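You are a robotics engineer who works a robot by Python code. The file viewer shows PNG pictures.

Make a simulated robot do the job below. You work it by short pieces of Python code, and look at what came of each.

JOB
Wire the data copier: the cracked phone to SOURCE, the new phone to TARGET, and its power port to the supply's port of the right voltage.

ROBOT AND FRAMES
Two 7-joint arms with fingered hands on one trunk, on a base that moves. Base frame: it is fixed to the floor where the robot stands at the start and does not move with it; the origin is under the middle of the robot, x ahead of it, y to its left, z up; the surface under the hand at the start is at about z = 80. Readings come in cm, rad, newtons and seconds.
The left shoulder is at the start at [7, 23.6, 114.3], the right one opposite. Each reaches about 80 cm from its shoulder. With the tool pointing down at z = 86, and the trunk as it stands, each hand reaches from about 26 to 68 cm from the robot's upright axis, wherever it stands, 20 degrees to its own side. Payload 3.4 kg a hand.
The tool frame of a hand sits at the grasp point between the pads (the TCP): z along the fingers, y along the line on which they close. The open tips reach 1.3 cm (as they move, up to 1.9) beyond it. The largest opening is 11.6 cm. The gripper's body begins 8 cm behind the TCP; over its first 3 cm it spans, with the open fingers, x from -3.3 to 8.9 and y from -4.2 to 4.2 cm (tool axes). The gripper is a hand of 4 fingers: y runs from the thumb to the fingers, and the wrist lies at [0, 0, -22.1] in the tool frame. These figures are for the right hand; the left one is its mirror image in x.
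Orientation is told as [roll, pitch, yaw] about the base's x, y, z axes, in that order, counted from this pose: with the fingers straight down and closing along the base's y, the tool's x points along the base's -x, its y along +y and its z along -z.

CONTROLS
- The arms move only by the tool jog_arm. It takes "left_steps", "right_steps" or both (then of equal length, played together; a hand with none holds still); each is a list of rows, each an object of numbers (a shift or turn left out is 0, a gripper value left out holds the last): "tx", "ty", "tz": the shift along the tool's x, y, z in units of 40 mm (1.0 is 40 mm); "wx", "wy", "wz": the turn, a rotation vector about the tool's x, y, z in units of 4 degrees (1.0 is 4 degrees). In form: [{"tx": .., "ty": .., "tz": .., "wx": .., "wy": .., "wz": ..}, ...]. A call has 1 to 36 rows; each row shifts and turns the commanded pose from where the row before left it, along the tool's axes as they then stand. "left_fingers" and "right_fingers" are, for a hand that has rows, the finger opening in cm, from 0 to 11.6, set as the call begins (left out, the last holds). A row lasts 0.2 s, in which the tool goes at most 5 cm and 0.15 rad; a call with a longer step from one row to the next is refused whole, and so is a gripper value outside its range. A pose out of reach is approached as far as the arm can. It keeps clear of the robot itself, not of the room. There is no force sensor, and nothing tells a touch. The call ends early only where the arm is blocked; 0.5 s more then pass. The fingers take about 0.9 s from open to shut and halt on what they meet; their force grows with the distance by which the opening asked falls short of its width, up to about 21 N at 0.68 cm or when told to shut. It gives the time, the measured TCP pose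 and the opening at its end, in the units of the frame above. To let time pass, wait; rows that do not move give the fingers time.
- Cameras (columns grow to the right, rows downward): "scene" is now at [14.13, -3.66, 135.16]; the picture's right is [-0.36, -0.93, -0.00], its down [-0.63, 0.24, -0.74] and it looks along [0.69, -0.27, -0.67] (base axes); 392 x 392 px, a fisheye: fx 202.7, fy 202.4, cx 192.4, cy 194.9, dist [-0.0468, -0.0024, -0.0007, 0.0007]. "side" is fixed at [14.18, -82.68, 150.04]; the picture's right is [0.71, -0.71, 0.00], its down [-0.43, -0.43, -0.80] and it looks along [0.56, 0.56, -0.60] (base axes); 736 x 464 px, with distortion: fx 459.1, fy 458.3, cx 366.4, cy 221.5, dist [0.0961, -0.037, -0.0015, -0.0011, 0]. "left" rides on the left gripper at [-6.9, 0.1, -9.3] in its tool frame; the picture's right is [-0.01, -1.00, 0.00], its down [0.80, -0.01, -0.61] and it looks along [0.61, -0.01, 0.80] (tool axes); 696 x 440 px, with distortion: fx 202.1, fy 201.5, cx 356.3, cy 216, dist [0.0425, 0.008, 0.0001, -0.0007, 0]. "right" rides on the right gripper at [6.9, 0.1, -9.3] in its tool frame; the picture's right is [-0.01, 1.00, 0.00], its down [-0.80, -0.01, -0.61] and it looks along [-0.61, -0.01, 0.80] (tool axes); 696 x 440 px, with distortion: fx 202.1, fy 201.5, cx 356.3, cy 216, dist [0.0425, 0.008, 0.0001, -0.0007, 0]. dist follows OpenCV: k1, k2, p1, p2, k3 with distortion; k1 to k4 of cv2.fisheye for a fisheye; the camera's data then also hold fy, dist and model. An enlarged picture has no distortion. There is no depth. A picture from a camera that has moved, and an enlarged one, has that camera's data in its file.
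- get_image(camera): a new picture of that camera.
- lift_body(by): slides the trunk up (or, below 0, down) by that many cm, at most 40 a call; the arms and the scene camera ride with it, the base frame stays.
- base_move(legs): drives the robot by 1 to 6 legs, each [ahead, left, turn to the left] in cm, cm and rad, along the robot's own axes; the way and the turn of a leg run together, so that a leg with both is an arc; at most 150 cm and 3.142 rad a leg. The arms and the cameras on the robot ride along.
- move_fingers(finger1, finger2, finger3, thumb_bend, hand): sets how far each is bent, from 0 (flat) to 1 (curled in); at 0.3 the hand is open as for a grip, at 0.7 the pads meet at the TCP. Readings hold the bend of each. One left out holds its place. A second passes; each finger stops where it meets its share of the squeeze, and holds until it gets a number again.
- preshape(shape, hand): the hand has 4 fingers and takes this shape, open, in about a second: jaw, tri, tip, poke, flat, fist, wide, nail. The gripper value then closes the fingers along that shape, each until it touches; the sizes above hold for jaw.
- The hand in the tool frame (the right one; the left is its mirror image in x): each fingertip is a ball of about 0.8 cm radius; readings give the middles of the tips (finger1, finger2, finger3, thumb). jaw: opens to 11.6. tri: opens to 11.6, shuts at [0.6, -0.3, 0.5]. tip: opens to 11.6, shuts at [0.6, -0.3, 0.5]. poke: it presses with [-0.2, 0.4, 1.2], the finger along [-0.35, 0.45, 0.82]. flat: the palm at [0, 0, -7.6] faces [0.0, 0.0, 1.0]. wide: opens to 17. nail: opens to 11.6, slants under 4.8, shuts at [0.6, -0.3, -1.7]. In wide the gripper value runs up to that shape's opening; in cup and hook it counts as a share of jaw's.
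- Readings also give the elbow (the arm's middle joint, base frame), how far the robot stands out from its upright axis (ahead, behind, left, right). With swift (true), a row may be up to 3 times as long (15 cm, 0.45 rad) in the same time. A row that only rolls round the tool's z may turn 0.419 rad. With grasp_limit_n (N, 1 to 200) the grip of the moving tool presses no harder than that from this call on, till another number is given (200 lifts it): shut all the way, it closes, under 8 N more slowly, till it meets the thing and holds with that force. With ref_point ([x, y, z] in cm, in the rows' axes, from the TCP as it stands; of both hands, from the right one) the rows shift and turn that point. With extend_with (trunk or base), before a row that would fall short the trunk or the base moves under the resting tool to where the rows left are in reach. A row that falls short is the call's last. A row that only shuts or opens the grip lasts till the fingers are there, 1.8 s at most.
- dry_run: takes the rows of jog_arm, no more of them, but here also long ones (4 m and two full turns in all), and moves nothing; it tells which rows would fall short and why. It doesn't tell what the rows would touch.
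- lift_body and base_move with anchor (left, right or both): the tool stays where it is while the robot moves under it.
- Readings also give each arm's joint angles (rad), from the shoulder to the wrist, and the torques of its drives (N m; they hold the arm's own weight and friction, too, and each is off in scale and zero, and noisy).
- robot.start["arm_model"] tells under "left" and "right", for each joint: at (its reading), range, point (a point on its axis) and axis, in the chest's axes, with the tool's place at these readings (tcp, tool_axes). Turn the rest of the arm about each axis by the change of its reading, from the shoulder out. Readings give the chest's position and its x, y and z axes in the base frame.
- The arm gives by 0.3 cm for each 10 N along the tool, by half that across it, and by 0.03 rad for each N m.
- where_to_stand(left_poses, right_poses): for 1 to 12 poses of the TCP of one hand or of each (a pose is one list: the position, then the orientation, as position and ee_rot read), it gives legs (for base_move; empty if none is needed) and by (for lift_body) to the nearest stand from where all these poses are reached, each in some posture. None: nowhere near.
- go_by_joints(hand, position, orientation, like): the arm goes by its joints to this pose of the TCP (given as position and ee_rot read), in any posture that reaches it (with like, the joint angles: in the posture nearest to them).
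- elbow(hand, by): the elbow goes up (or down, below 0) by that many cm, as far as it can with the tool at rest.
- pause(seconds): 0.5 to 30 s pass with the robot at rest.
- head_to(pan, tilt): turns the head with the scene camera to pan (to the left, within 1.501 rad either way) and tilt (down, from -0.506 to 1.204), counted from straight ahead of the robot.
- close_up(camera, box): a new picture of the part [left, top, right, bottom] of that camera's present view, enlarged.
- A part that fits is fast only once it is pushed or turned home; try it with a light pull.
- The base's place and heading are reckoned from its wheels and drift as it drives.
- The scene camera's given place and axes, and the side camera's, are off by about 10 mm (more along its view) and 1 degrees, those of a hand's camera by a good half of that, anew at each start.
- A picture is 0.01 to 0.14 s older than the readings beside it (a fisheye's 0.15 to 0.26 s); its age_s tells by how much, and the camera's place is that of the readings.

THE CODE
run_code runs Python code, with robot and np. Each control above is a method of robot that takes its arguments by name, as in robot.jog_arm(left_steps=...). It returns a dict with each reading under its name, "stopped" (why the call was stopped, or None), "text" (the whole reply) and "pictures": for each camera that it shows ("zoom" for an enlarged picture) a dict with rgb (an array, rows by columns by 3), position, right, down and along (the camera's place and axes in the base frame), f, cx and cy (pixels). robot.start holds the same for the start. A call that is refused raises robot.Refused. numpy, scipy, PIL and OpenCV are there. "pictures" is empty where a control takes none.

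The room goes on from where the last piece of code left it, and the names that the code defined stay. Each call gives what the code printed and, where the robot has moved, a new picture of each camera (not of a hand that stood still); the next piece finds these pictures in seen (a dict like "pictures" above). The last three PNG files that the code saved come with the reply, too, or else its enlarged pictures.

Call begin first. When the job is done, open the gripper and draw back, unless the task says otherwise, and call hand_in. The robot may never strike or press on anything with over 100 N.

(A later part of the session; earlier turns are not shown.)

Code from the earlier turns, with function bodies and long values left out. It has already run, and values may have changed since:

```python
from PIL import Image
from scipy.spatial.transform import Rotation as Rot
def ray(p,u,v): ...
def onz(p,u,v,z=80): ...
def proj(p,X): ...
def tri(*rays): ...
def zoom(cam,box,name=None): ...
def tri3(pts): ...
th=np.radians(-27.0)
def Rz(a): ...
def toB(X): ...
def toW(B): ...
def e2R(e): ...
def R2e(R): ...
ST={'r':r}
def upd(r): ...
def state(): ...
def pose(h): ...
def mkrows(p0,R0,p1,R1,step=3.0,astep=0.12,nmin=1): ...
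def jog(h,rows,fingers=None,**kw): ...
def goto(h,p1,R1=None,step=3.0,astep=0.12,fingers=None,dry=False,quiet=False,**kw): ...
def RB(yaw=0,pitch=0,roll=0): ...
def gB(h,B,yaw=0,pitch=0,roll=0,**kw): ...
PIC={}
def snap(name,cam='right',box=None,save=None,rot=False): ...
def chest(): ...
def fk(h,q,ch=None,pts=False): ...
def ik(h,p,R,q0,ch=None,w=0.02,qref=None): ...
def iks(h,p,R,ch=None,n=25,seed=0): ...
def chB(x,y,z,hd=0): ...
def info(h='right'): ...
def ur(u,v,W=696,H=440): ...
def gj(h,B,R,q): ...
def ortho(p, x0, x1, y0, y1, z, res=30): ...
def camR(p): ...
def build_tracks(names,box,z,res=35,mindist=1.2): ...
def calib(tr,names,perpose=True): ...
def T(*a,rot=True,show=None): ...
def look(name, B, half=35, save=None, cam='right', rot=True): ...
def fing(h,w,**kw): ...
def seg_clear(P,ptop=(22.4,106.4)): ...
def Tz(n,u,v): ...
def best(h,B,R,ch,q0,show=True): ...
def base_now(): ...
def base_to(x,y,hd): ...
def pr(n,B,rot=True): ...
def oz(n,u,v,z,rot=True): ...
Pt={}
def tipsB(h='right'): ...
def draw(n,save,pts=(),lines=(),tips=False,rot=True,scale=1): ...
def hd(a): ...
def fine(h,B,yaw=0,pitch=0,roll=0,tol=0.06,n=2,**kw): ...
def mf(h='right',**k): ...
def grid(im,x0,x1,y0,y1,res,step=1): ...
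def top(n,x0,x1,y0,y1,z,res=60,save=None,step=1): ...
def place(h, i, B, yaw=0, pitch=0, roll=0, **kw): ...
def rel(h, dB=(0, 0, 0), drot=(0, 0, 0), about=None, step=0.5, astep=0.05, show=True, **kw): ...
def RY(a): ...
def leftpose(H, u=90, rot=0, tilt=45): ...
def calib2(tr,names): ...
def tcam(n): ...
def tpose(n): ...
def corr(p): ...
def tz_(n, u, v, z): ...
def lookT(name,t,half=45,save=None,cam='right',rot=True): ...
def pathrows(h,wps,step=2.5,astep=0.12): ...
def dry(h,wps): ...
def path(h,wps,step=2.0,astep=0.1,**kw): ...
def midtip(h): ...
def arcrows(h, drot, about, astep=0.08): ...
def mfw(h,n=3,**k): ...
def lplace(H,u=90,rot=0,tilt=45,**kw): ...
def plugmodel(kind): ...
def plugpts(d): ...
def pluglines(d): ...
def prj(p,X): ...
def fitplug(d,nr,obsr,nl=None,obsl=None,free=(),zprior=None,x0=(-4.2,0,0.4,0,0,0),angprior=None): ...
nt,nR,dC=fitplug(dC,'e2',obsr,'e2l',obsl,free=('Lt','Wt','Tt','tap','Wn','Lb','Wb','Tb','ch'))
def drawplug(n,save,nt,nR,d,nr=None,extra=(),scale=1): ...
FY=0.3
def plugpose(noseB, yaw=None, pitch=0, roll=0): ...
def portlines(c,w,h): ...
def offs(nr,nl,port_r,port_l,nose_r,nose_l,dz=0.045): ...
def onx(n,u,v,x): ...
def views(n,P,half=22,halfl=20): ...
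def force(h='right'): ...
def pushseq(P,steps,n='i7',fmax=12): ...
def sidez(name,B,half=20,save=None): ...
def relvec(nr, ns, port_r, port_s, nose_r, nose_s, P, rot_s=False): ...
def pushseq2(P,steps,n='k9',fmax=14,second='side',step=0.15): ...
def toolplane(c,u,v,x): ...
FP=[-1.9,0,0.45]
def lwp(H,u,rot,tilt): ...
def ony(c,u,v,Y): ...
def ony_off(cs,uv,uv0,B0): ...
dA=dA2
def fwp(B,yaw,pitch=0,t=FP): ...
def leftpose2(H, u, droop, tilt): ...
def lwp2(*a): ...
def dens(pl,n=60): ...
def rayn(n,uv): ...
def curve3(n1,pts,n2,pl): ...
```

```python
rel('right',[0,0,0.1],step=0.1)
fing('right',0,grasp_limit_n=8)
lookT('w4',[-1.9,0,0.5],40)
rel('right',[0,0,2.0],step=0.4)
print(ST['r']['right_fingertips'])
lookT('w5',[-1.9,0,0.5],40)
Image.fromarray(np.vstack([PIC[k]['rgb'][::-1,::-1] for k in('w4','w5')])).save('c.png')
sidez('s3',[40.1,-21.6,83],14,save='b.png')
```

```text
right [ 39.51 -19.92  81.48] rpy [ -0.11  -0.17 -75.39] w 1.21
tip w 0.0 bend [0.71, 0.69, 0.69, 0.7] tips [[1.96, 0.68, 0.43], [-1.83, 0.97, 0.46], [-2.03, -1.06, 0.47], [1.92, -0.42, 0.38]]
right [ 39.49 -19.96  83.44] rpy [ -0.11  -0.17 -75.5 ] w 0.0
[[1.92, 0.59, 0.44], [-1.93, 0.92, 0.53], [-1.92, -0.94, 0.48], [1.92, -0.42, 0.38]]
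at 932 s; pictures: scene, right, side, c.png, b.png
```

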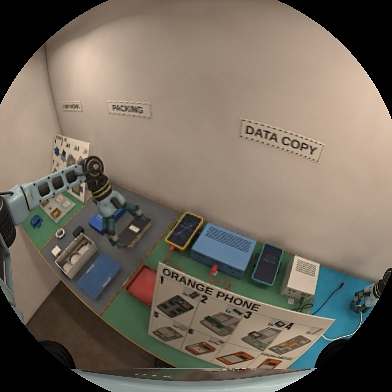

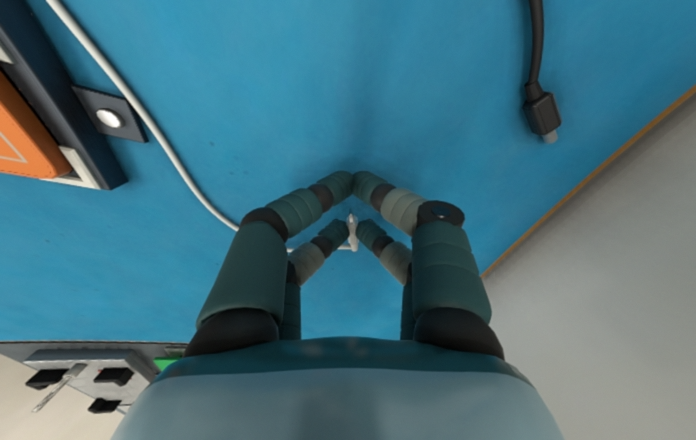

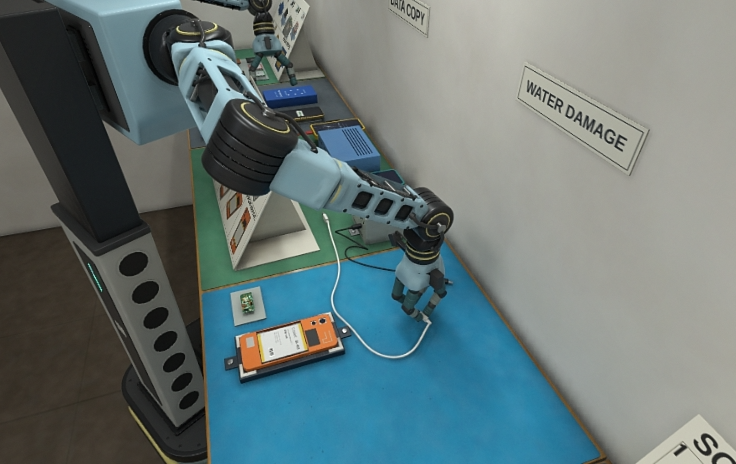

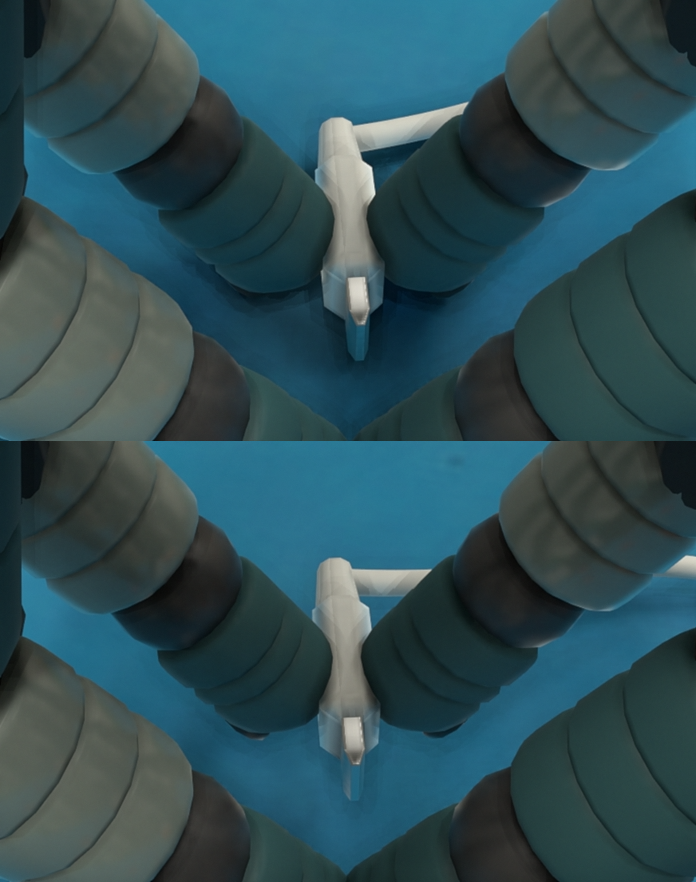

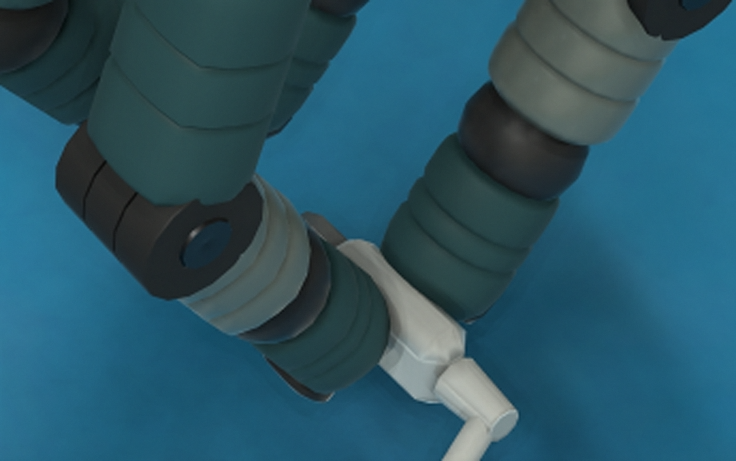

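```python
wps=[fwp([39.5,-21,90],-78),fwp([34.5,-12,92],-85),fwp([33,0,92],-90)]
dry('right',wps+[fwp([33,20,92],-90),fwp([32,40,91],-93),fwp([28.5,45,86],-95),fwp([28.3,45,81.2],-95)])
path('right',wps,step=1.2,astep=0.05)
lookT('w5',[-1.9,0,0.5],40,save='c.png')
snap('s',cam='side',box=[280,150,500,380],save='b.png')
```

```text
every row is in reach
right [32.85  1.8  92.61] rpy [  0.    -0.06 -89.83] | []
q [1.607, 2.033, -2.037, 2.463, 1.215, -1.314, 0.974] elbow [ 14.28 -20.87 123.33] chest [ -6.84  23.76 124.97] clear [13.4 21.9]
at 938 s; pictures: scene, right, side, c.png, b.png
```

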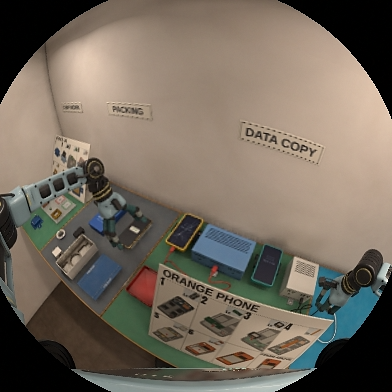

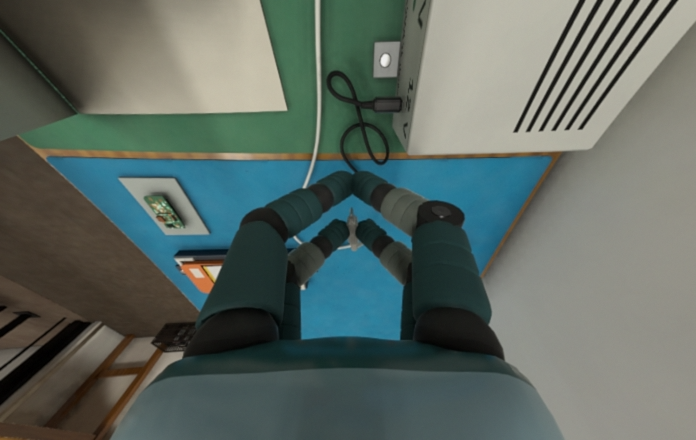

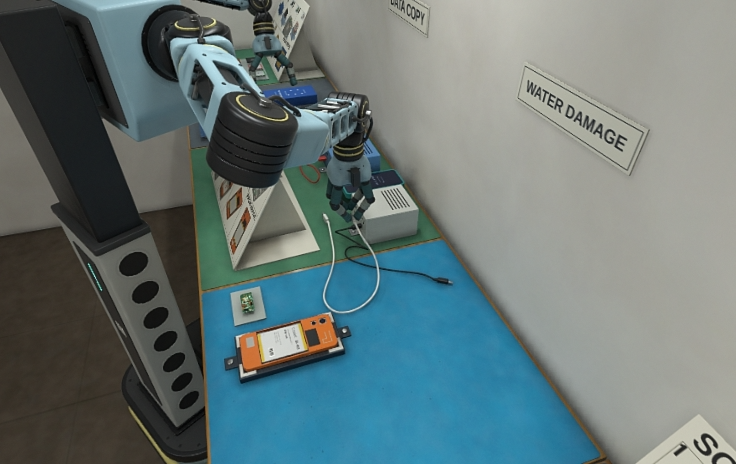

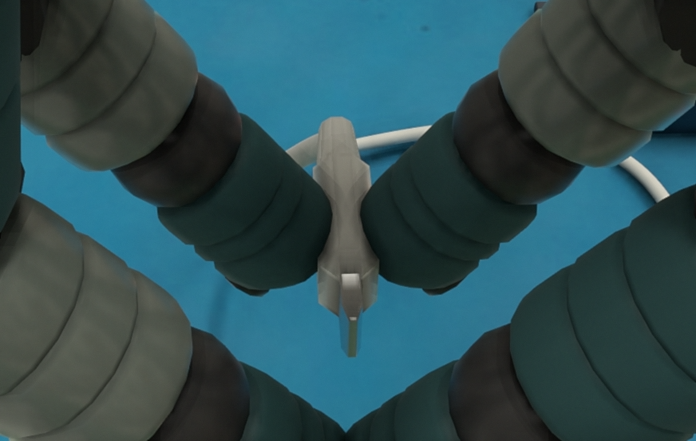

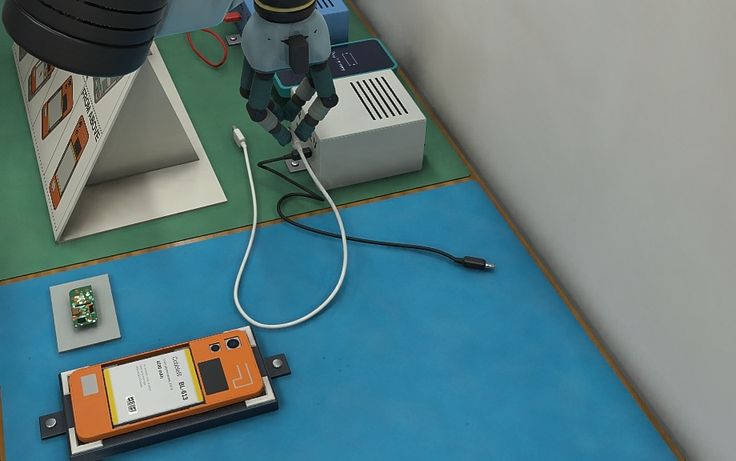

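```python
path('right',[fwp([33.3,12,92],-90),fwp([33.3,24,92],-90)],step=1.2,astep=0.05)
lookT('w5',[-1.9,0,0.5],40,save='c.png')
snap('s',cam='side',box=[280,130,480,330],save='b.png')
q=ST['r']['right_joint angles']
```

```text
right [33.3  26.04 92.73] rpy [  0.     0.46 -89.83] | []
q [1.599, 0.946, -1.962, 2.201, 1.356, -1.258, 1.78] elbow [ 36.5   -3.13 124.73] chest [ -6.61  23.86 125.24] clear [14.4 18.8]
at 943 s; pictures: scene, right, side, c.png, b.png
```

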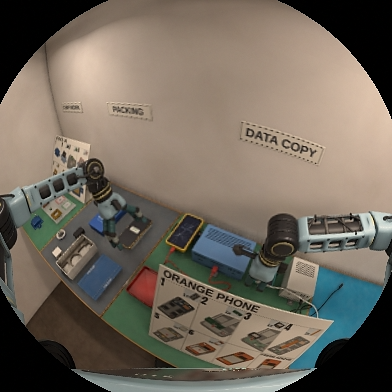

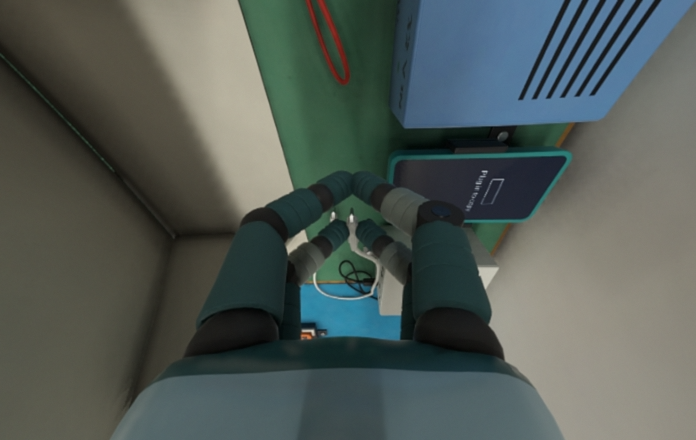

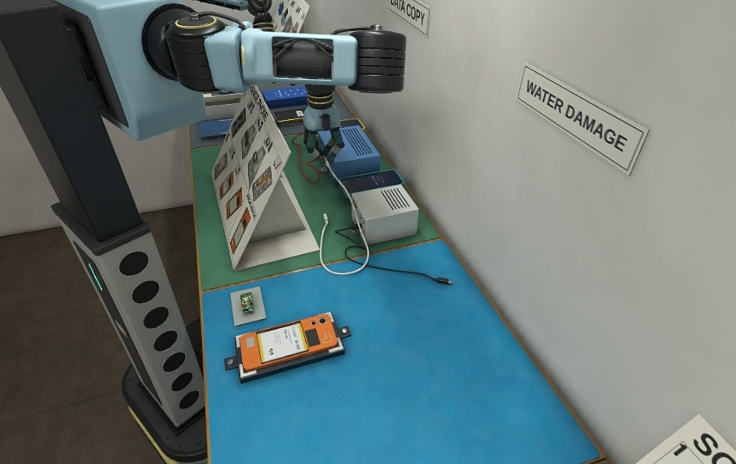

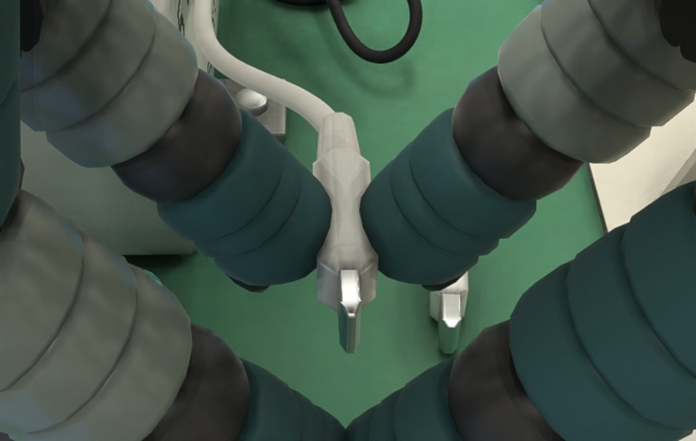

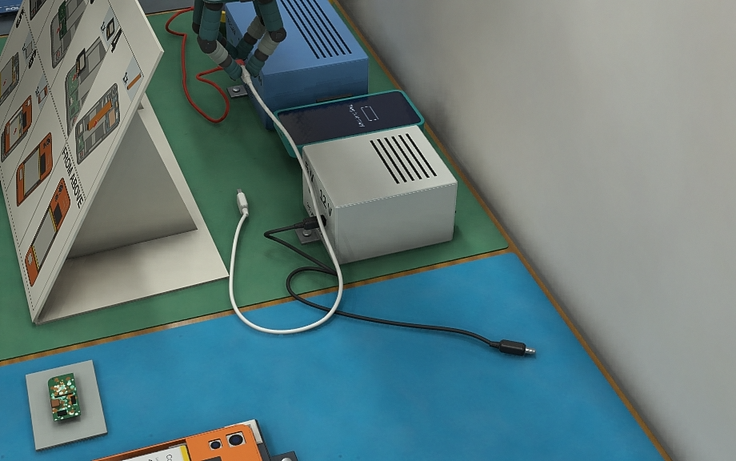

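```python
path('right',[fwp([32.5,34,92],-90),fwp([31.2,42,91.5],-92)],step=1.2,astep=0.05)
snap('s',cam='side',box=[270,110,450,290],save='b.png')
snap('w6',save='c.png',rot=True)
print(midtip('left'))
```

```text
right [31.21 43.86 91.89] rpy [  0.17  -0.06 -92.23] | []
q [1.524, 0.281, -1.841, 1.63, 1.501, -1.292, 1.906] elbow [ 36.48  14.84 122.55] chest [ -6.66  23.98 124.7 ] clear [12.8 17.4]
[27.97 64.21 96.8 ]
at 948 s; pictures: scene, right, side, b.png, c.png
```

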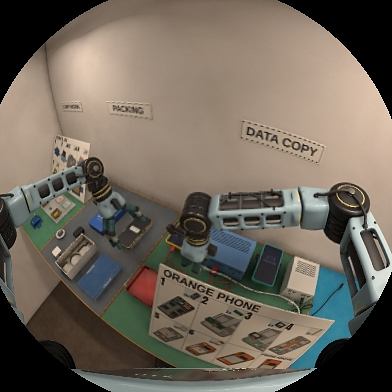

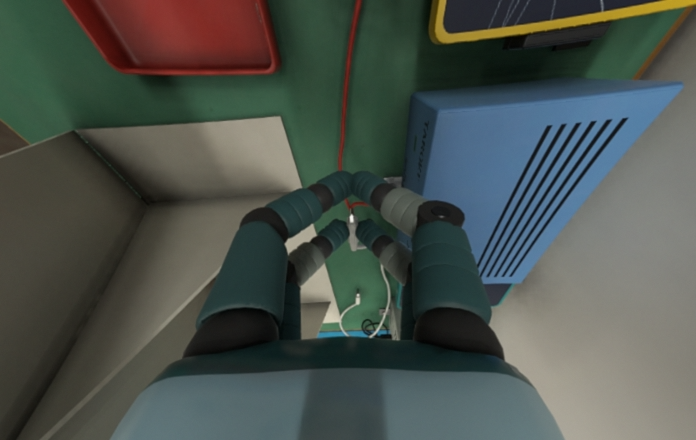

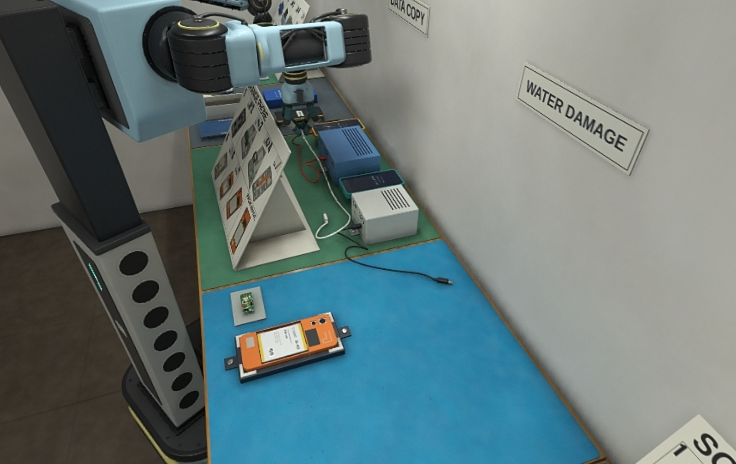

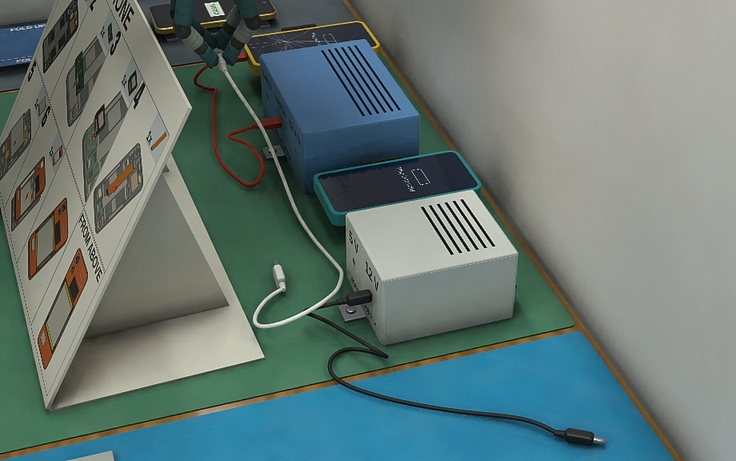

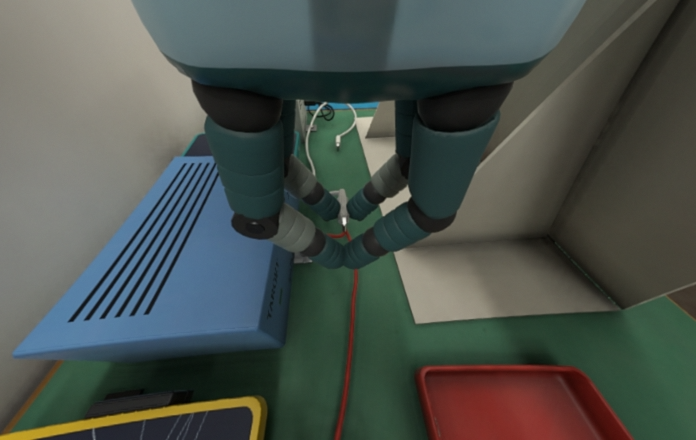

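```python
path('right',[fwp([29.5,44.5,88],-94),fwp([28.2,45.0,83.5],-95)],step=0.8,astep=0.05)
snap('s',cam='side',box=[270,110,450,290],save='b.png')
lookT('w5',[-1.9,0,0.5],45,save='c.png')
snap('l0',cam='left'); look('l1',[28.2,45,83],40,cam='left',save='a.png')
```

```text
right [28.39 46.99 83.89] rpy [ -0.06  -0.11 -94.87] | []
q [1.363, 0.094, -1.916, 1.405, 1.41, -1.183, 1.962] elbow [ 33.7   19.35 118.11] chest [ -6.68  24.01 124.7 ] clear [ 7.6 14.5]
at 951 s; pictures: scene, right, side, b.png, c.png, a.png
```

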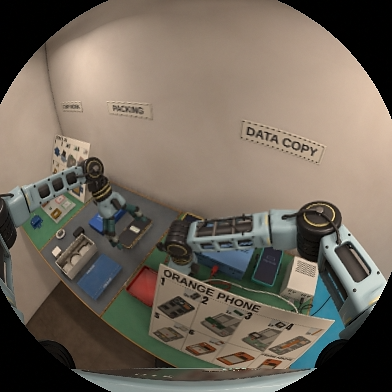

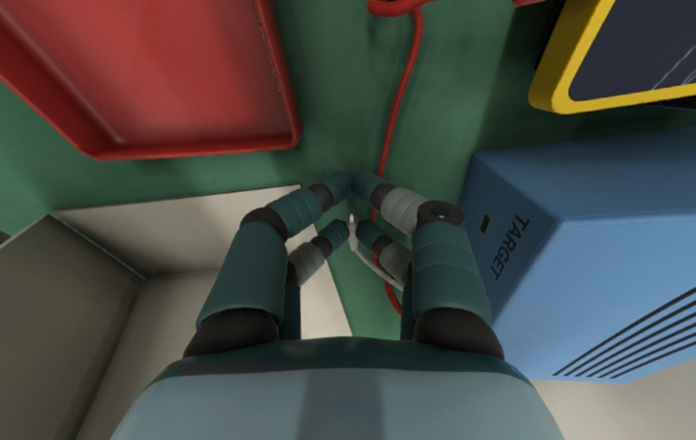

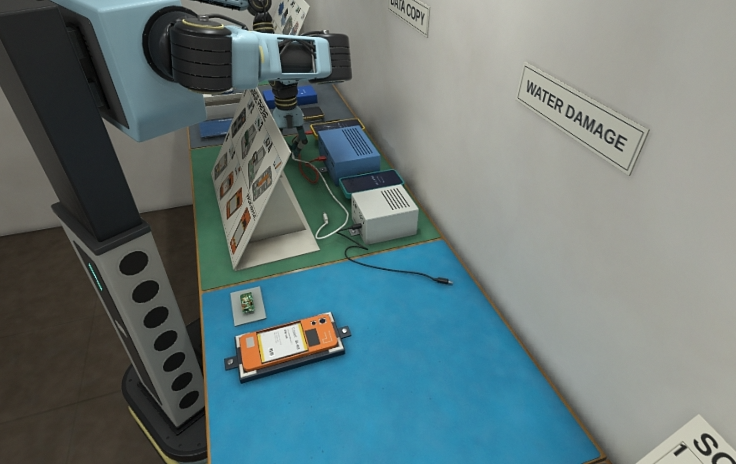

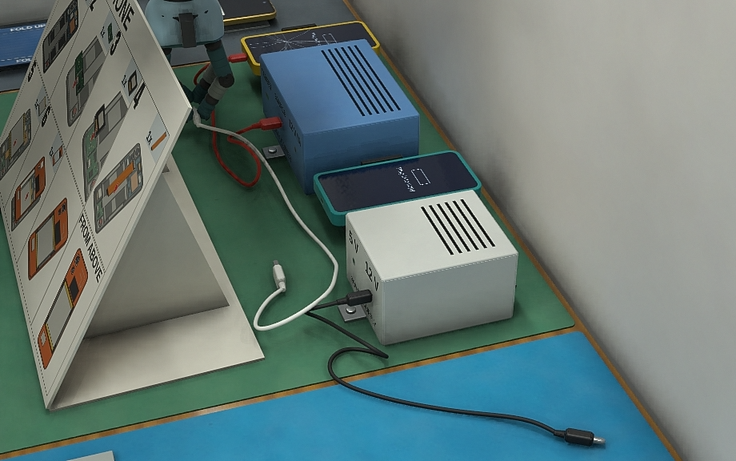

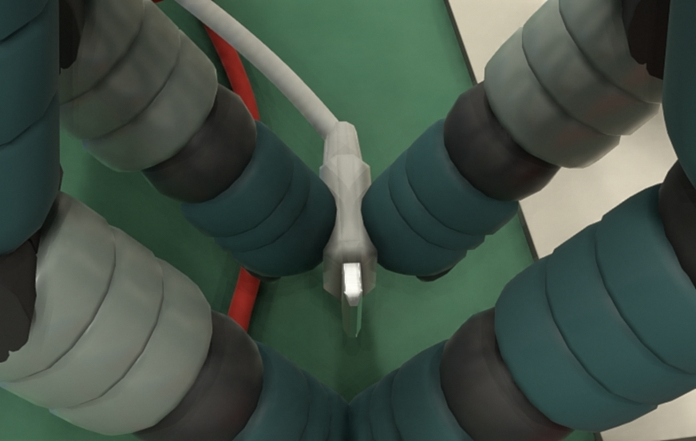

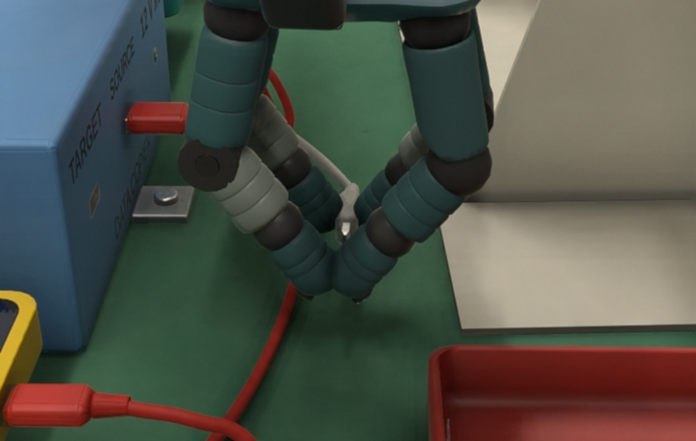

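```python
place('right',FP,[28.3,45.1,81.6],-92,0,step=0.5); info('right')
place('right',FP,[28.3,45.1,81.0],-92,0,step=0.2); print(tipsB('right'))
lookT('w5',[-1.9,0,0.5],45)
fing('right',1.5,grasp_limit_n=8)
lookT('w6',[-1.9,0,0.5],45)
Image.fromarray(np.vstack([PIC[k]['rgb'][::-1,::-1] for k in('w5','w6')])).save('c.png')
look('l1',[28.2,45,81],30,cam='left',save='a.png')
```

```text
right at [28.31 46.98 82.15] err [-0.06 -0.02  0.1 ] ang [ 0.05 -0.12  0.05] None
q [1.326, 0.066, -1.95, 1.349, 1.396, -1.14, 1.904] elbow [ 33.25  20.04 117.26] chest [ -6.59  23.97 125.24] clear [ 7.8 14.3]
right at [28.18 47.2  81.36] err [-0.18  0.2  -0.09] ang [-0.06 -0.11  0.05] None
[[28.84 49.1  80.92]
 [29.04 45.24 80.83]
 [27.18 45.31 80.88]
 [27.83 49.13 80.98]]
tip w 1.55 bend [0.65, 0.65, 0.64, 0.65] tips [[1.96, 1.49, 0.5], [-1.94, 1.57, 0.45], [-1.91, -1.6, 0.33], [1.92, -1.53, 0.41]]
at 957 s; pictures: scene, right, side, c.png, a.png
```

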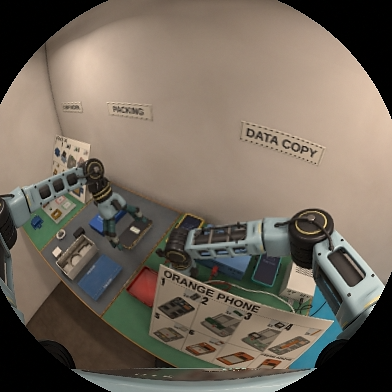

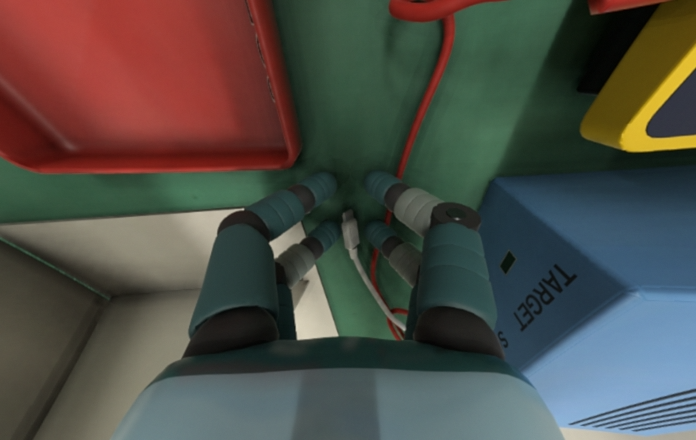

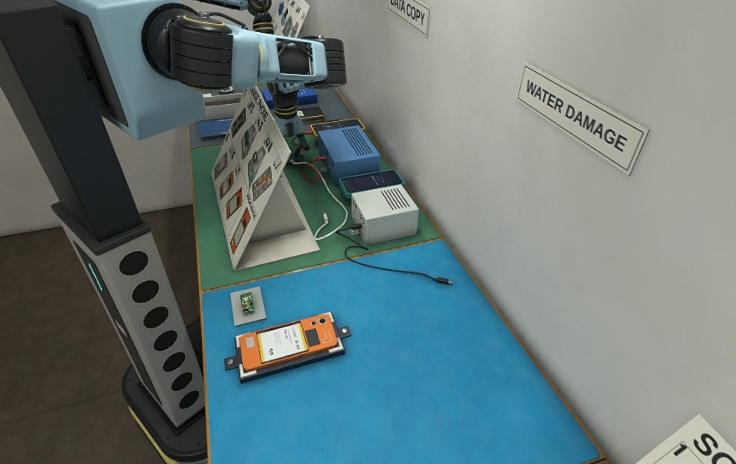

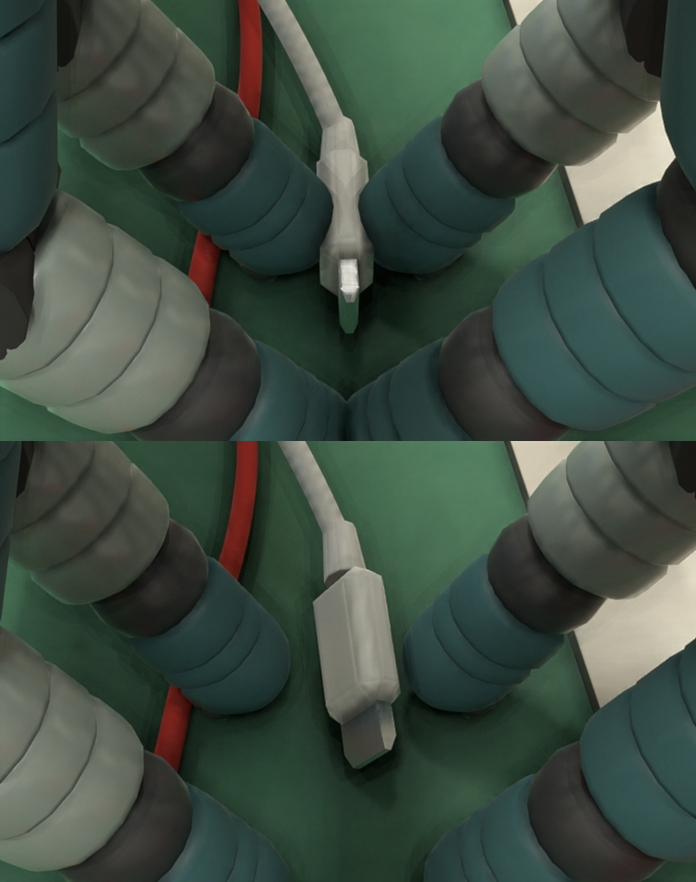

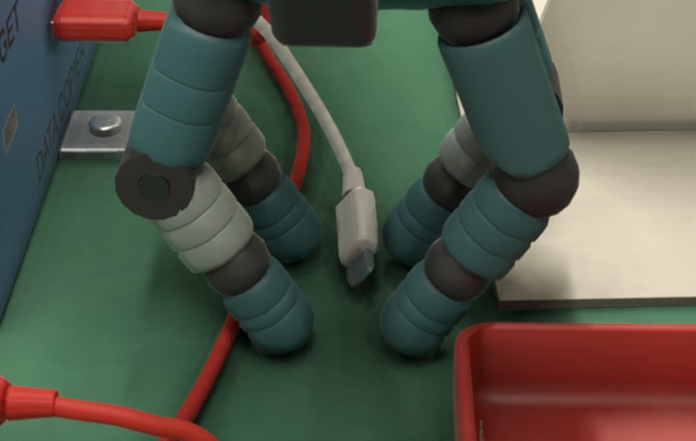

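```python
rel('right',[-0.25,0,0.15],step=0.1)
lookT('w7',[-1.9,0,0.5],30,save='c.png')
look('l1',[28.1,45.5,80.7],16,cam='left',save='a.png')
```

```text
right [27.97 47.43 81.56] rpy [  0.11   0.06 -92.06] w 1.58
at 958 s; pictures: scene, side, c.png, a.png
```

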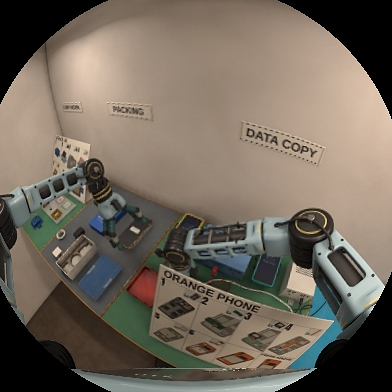

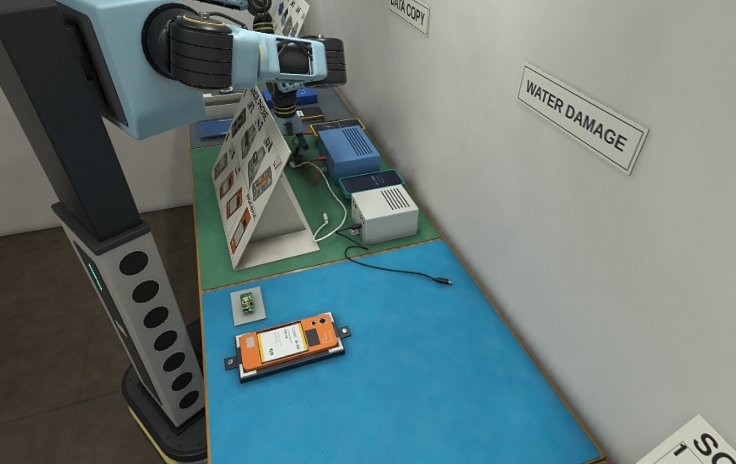

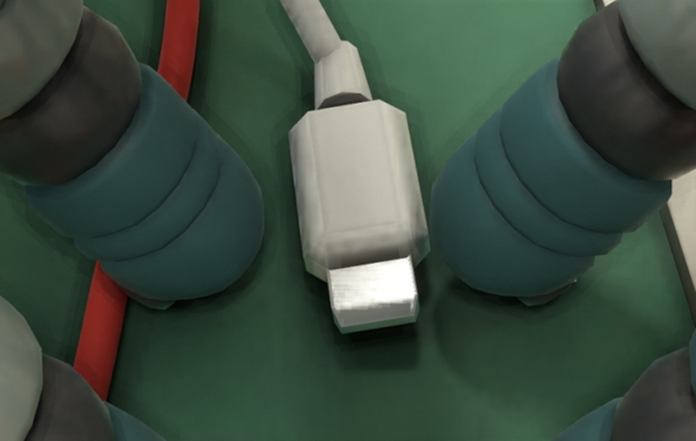

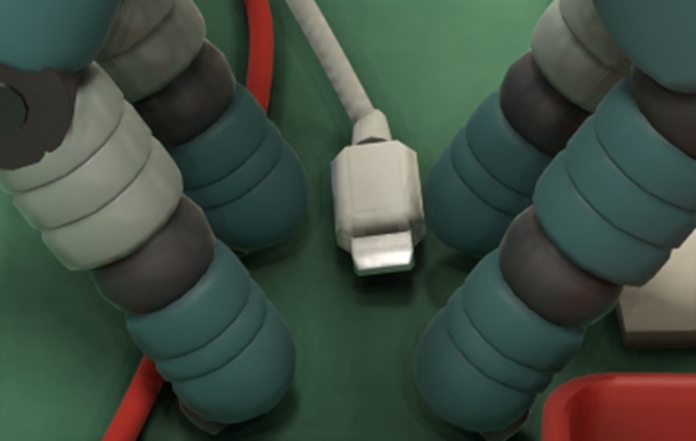

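```python
rel('right',[0.1,0,2.0],step=0.5)
lookT('w7',[-1.9,0,2.5],30,save='c.png')
path('right',[fwp([28.6,45.2,88],-92),fwp([34.5,45,96],-90)],step=1.5)
r=upd(robot.preshape(shape='nail',hand='right')); print(r['right_fingertips'],r['right_gripper_width'])
fing('right',2.3)
print(tipsB('right'))
look('l1',midtip('right')+[0,0,2],90,cam='left',save='a.png')
lookT('w8',[0,0,-1.5],110,save='b.png')
```

```text
right [28.09 47.23 83.5 ] rpy [  0.11   0.06 -92.06] w 1.58
right [34.66 46.9  96.44] rpy [ -0.34  -0.11 -89.65] | []
q [1.56, 0.215, -1.765, 1.435, 1.59, -1.374, 1.712] elbow [ 36.06  16.77 124.63] chest [ -6.71  24.14 125.36] clear [18.4 18.6]
[[1.94, 6.34, 0.62], [-1.84, 6.36, 0.53], [-1.88, -6.41, 0.48], [1.84, -6.5, 0.49]] 11.49
nail w 2.21 bend [0.67, 0.67, 0.67, 0.48] tips [[1.9, 1.91, -1.65], [-1.94, 1.85, -1.81], [-1.9, -2.01, -1.71], [1.87, -1.88, -1.73]]
[[36.58 48.82 98.12]
 [36.55 44.98 98.29]
 [32.69 45.   98.22]
 [32.79 48.77 98.23]]
at 965 s; pictures: scene, right, side, c.png, a.png, b.png
```

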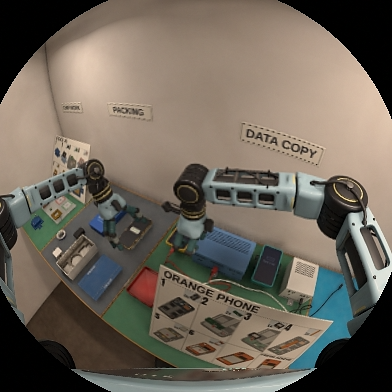

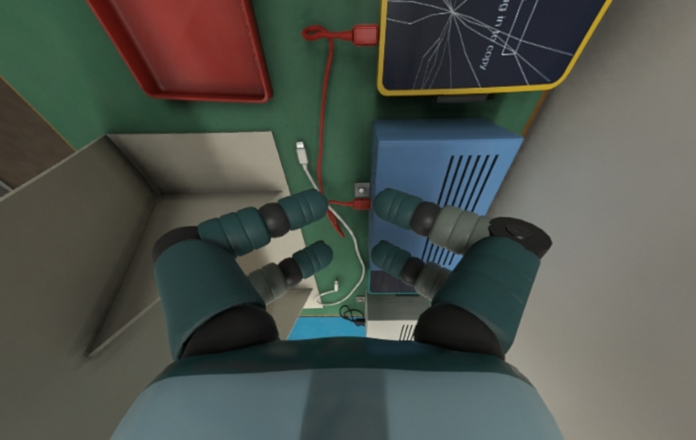

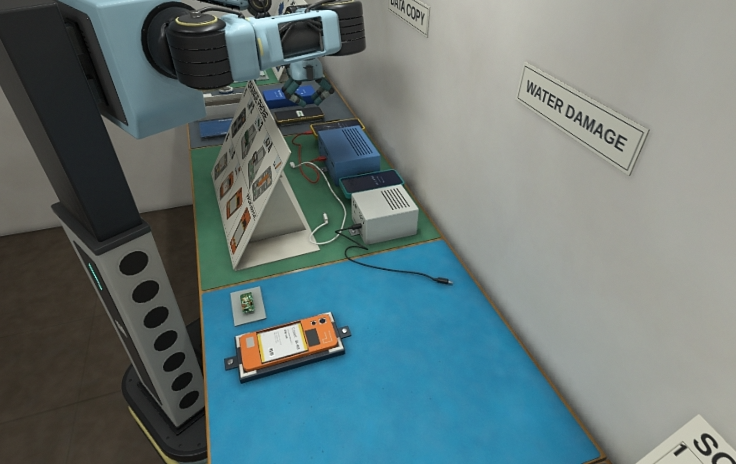

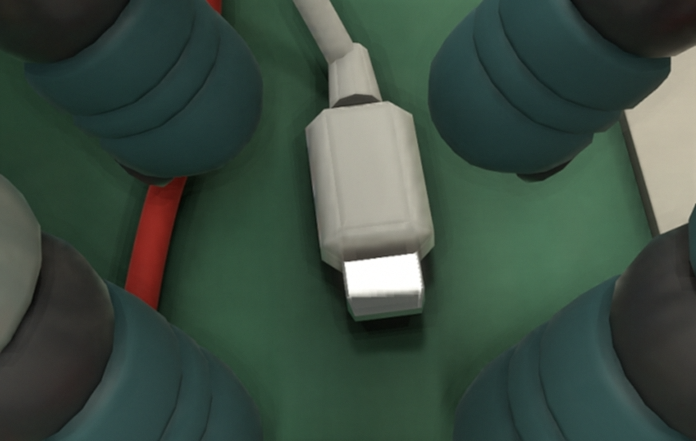

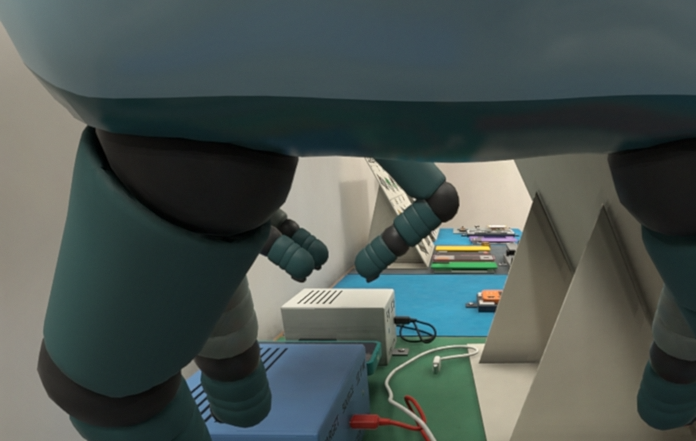

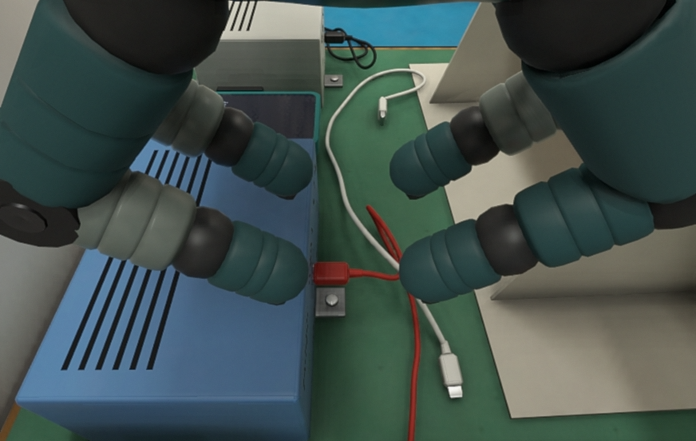

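```python
fing('right',1.2)
print(tipsB('right'))
look('l1',midtip('right')+[0,2,0],20,cam='left',save='a.png')
lookT('w8',[-1.9,0,-1.7],40,save='b.png')
snap('w9'); top('w9',20,40,8,52,80.4,res=22,save='c.png',step=2)
```

```text
nail w 1.24 bend [0.71, 0.71, 0.72, 0.48] tips [[1.87, 1.4, -1.67], [-1.86, 1.4, -1.74], [-1.83, -1.36, -1.7], [1.82, -1.39, -1.76]]
[[36.07 48.79 98.15]
 [36.1  45.06 98.23]
 [33.34 45.07 98.2 ]
 [33.28 48.72 98.25]]
at 966 s; pictures: scene, right, side, a.png, b.png, c.png
```

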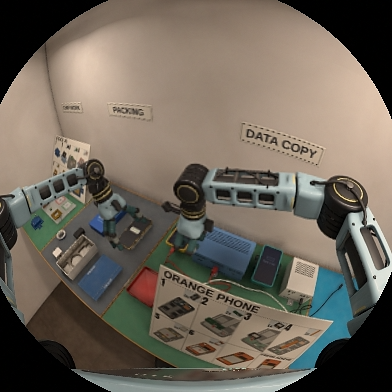

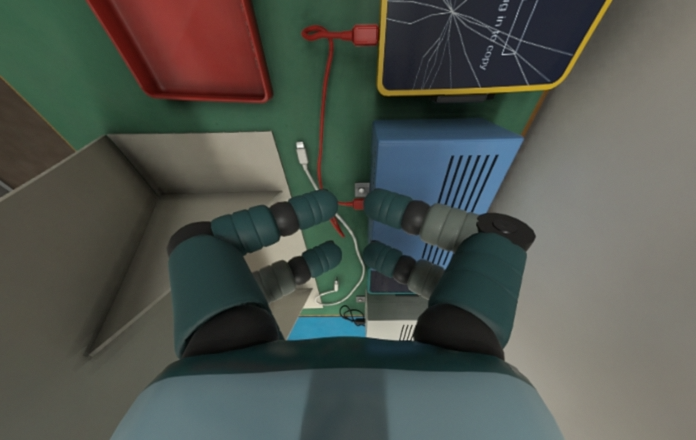

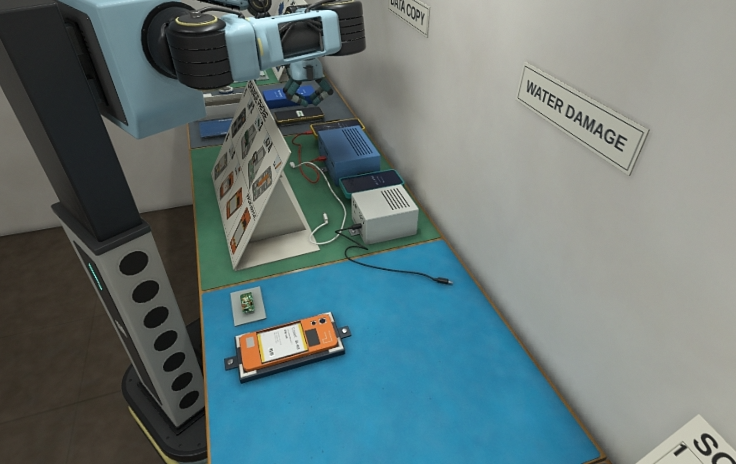

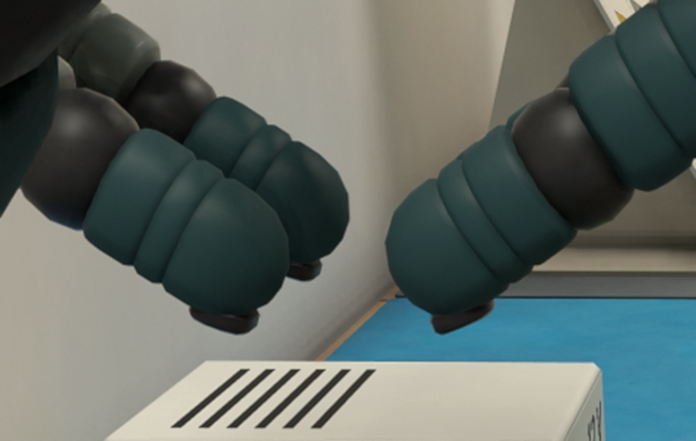

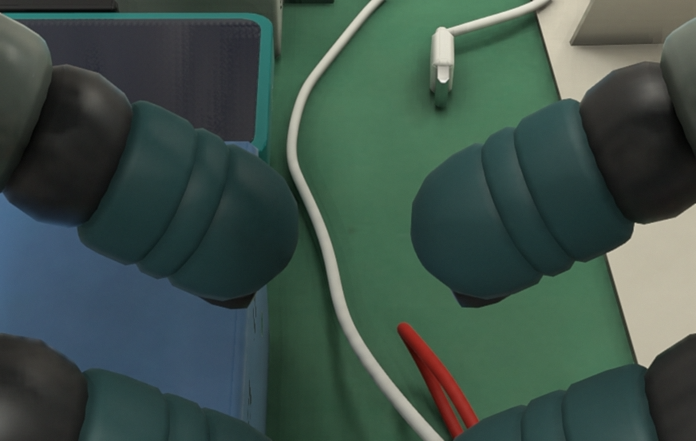

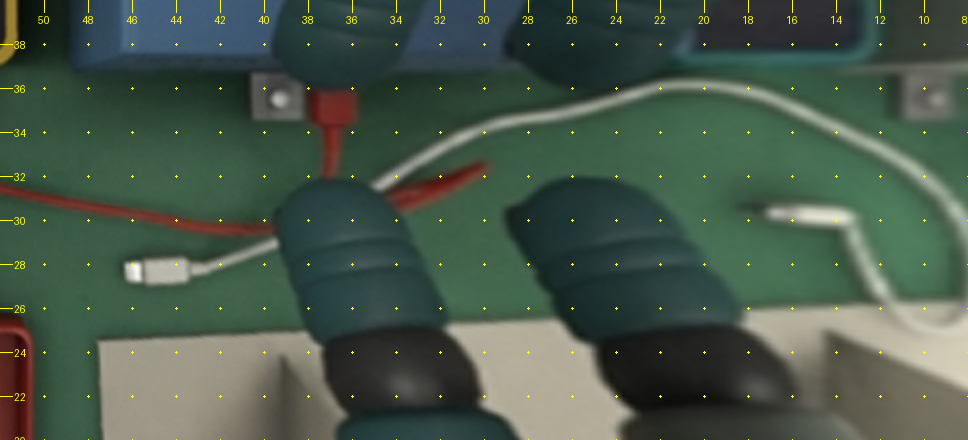

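```python
ims=[]
for sh in ('jaw','tip'):
    r=upd(robot.preshape(shape=sh,hand='right'))
    fing('right',1.2)
    ims.append(look('l1',midtip('right')+[0,2,0.8],26,cam='left')['rgb'][::-1,::-1])
    ims.append(lookT('w8',[-1.9,0,-0.5],70)['rgb'][::-1,::-1])
Image.fromarray(np.vstack([np.hstack(ims[:2]),np.hstack(ims[2:])])).save('a.png')
```

```text
jaw w 1.28 bend [0.67, 0.67, 0.67, 0.66] tips [[1.88, 1.12, 0.35], [-1.86, 1.23, 0.49], [-1.92, -1.3, 0.38], [1.92, -1.16, 0.41]]
tip w 1.24 bend [0.67, 0.67, 0.67, 0.66] tips [[1.97, 1.39, 0.37], [-1.95, 1.32, 0.41], [-1.88, -1.29, 0.37], [1.94, -1.36, 0.43]]
at 973 s; pictures: scene, side, a.png
```

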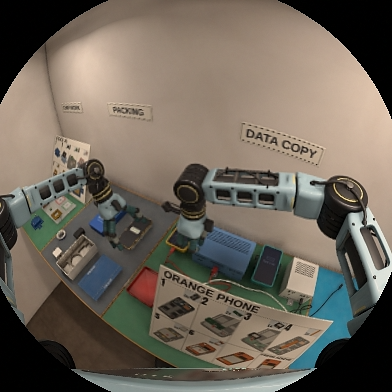

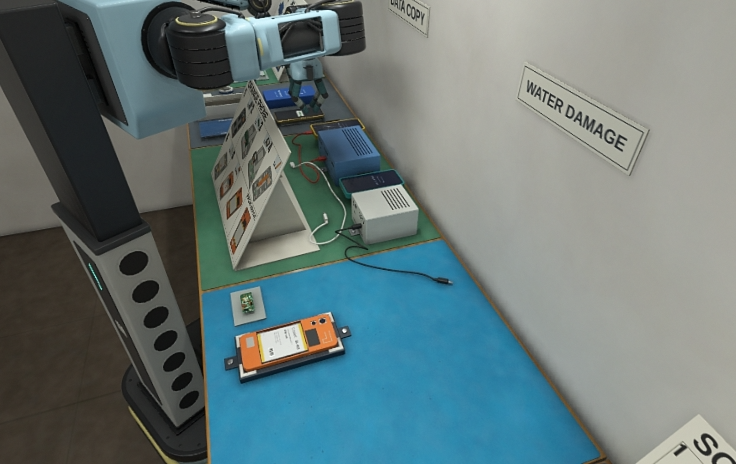

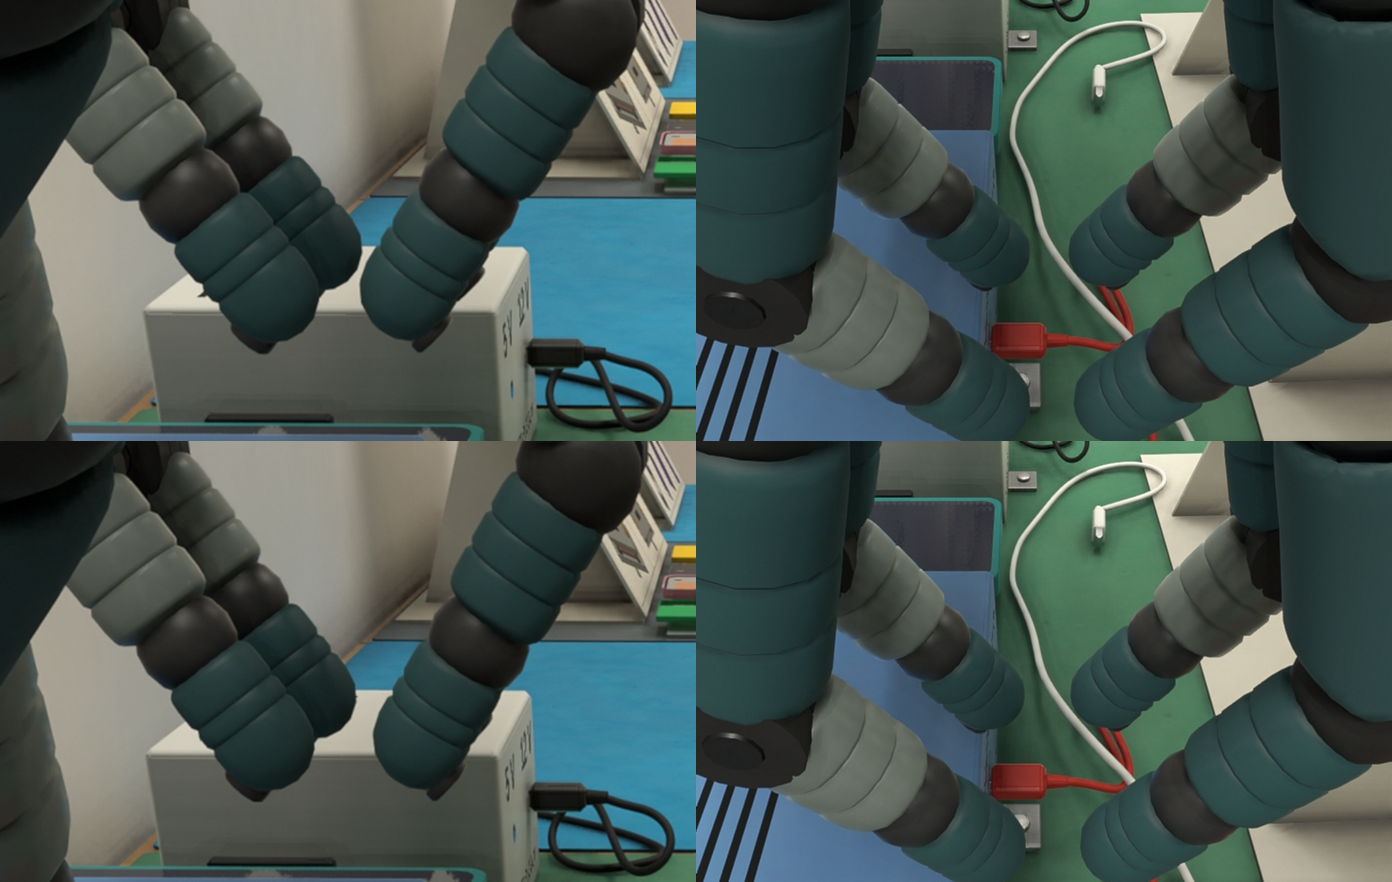

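```python
r=upd(robot.preshape(shape='nail',hand='right')); fing('right',2.2,grasp_limit_n=5)
NP=[-1.9,0,-1.72]
def nwp(B,yaw,pitch=0,lean=0,t=None):
    R=Rot.from_rotvec(Rz(th)@np.radians([0,lean,0])).as_matrix()@RB(yaw,pitch); return (toB(toW(B)-R@np.array(NP if t is None else t)),R)
top('w7',25,31,41,49,80.72,res=90,save='a.png')
path('right',[nwp([29,45,92],-88,0,2),nwp([27.8,44.7,84],-86,0,2)],step=1.2)
print(tipsB('right'))
look('l1',[27.8,45,82],60,cam='left',save='b.png')
look('w8',[27.8,44.7,80.6],50,save='c.png')
```

```text
nail w 2.14 bend [0.67, 0.67, 0.67, 0.48] tips [[1.92, 1.93, -1.79], [-1.85, 1.85, -1.72], [-1.9, -1.94, -1.82], [1.84, -1.91, -1.63]]
right [27.43 46.59 82.24] rpy [ -1.83   0.17 -86.22] | []
q [1.3, 0.096, -1.902, 1.381, 1.384, -1.166, 1.794] elbow [ 33.84  18.99 116.73] chest [ -6.73  24.   125.  ] clear [ 7.5 13.7]
[[29.19 48.65 83.87]
 [29.45 44.86 83.89]
 [25.74 44.59 83.96]
 [25.4  48.35 84.13]]
at 979 s; pictures: scene, right, side, a.png, b.png, c.png
```

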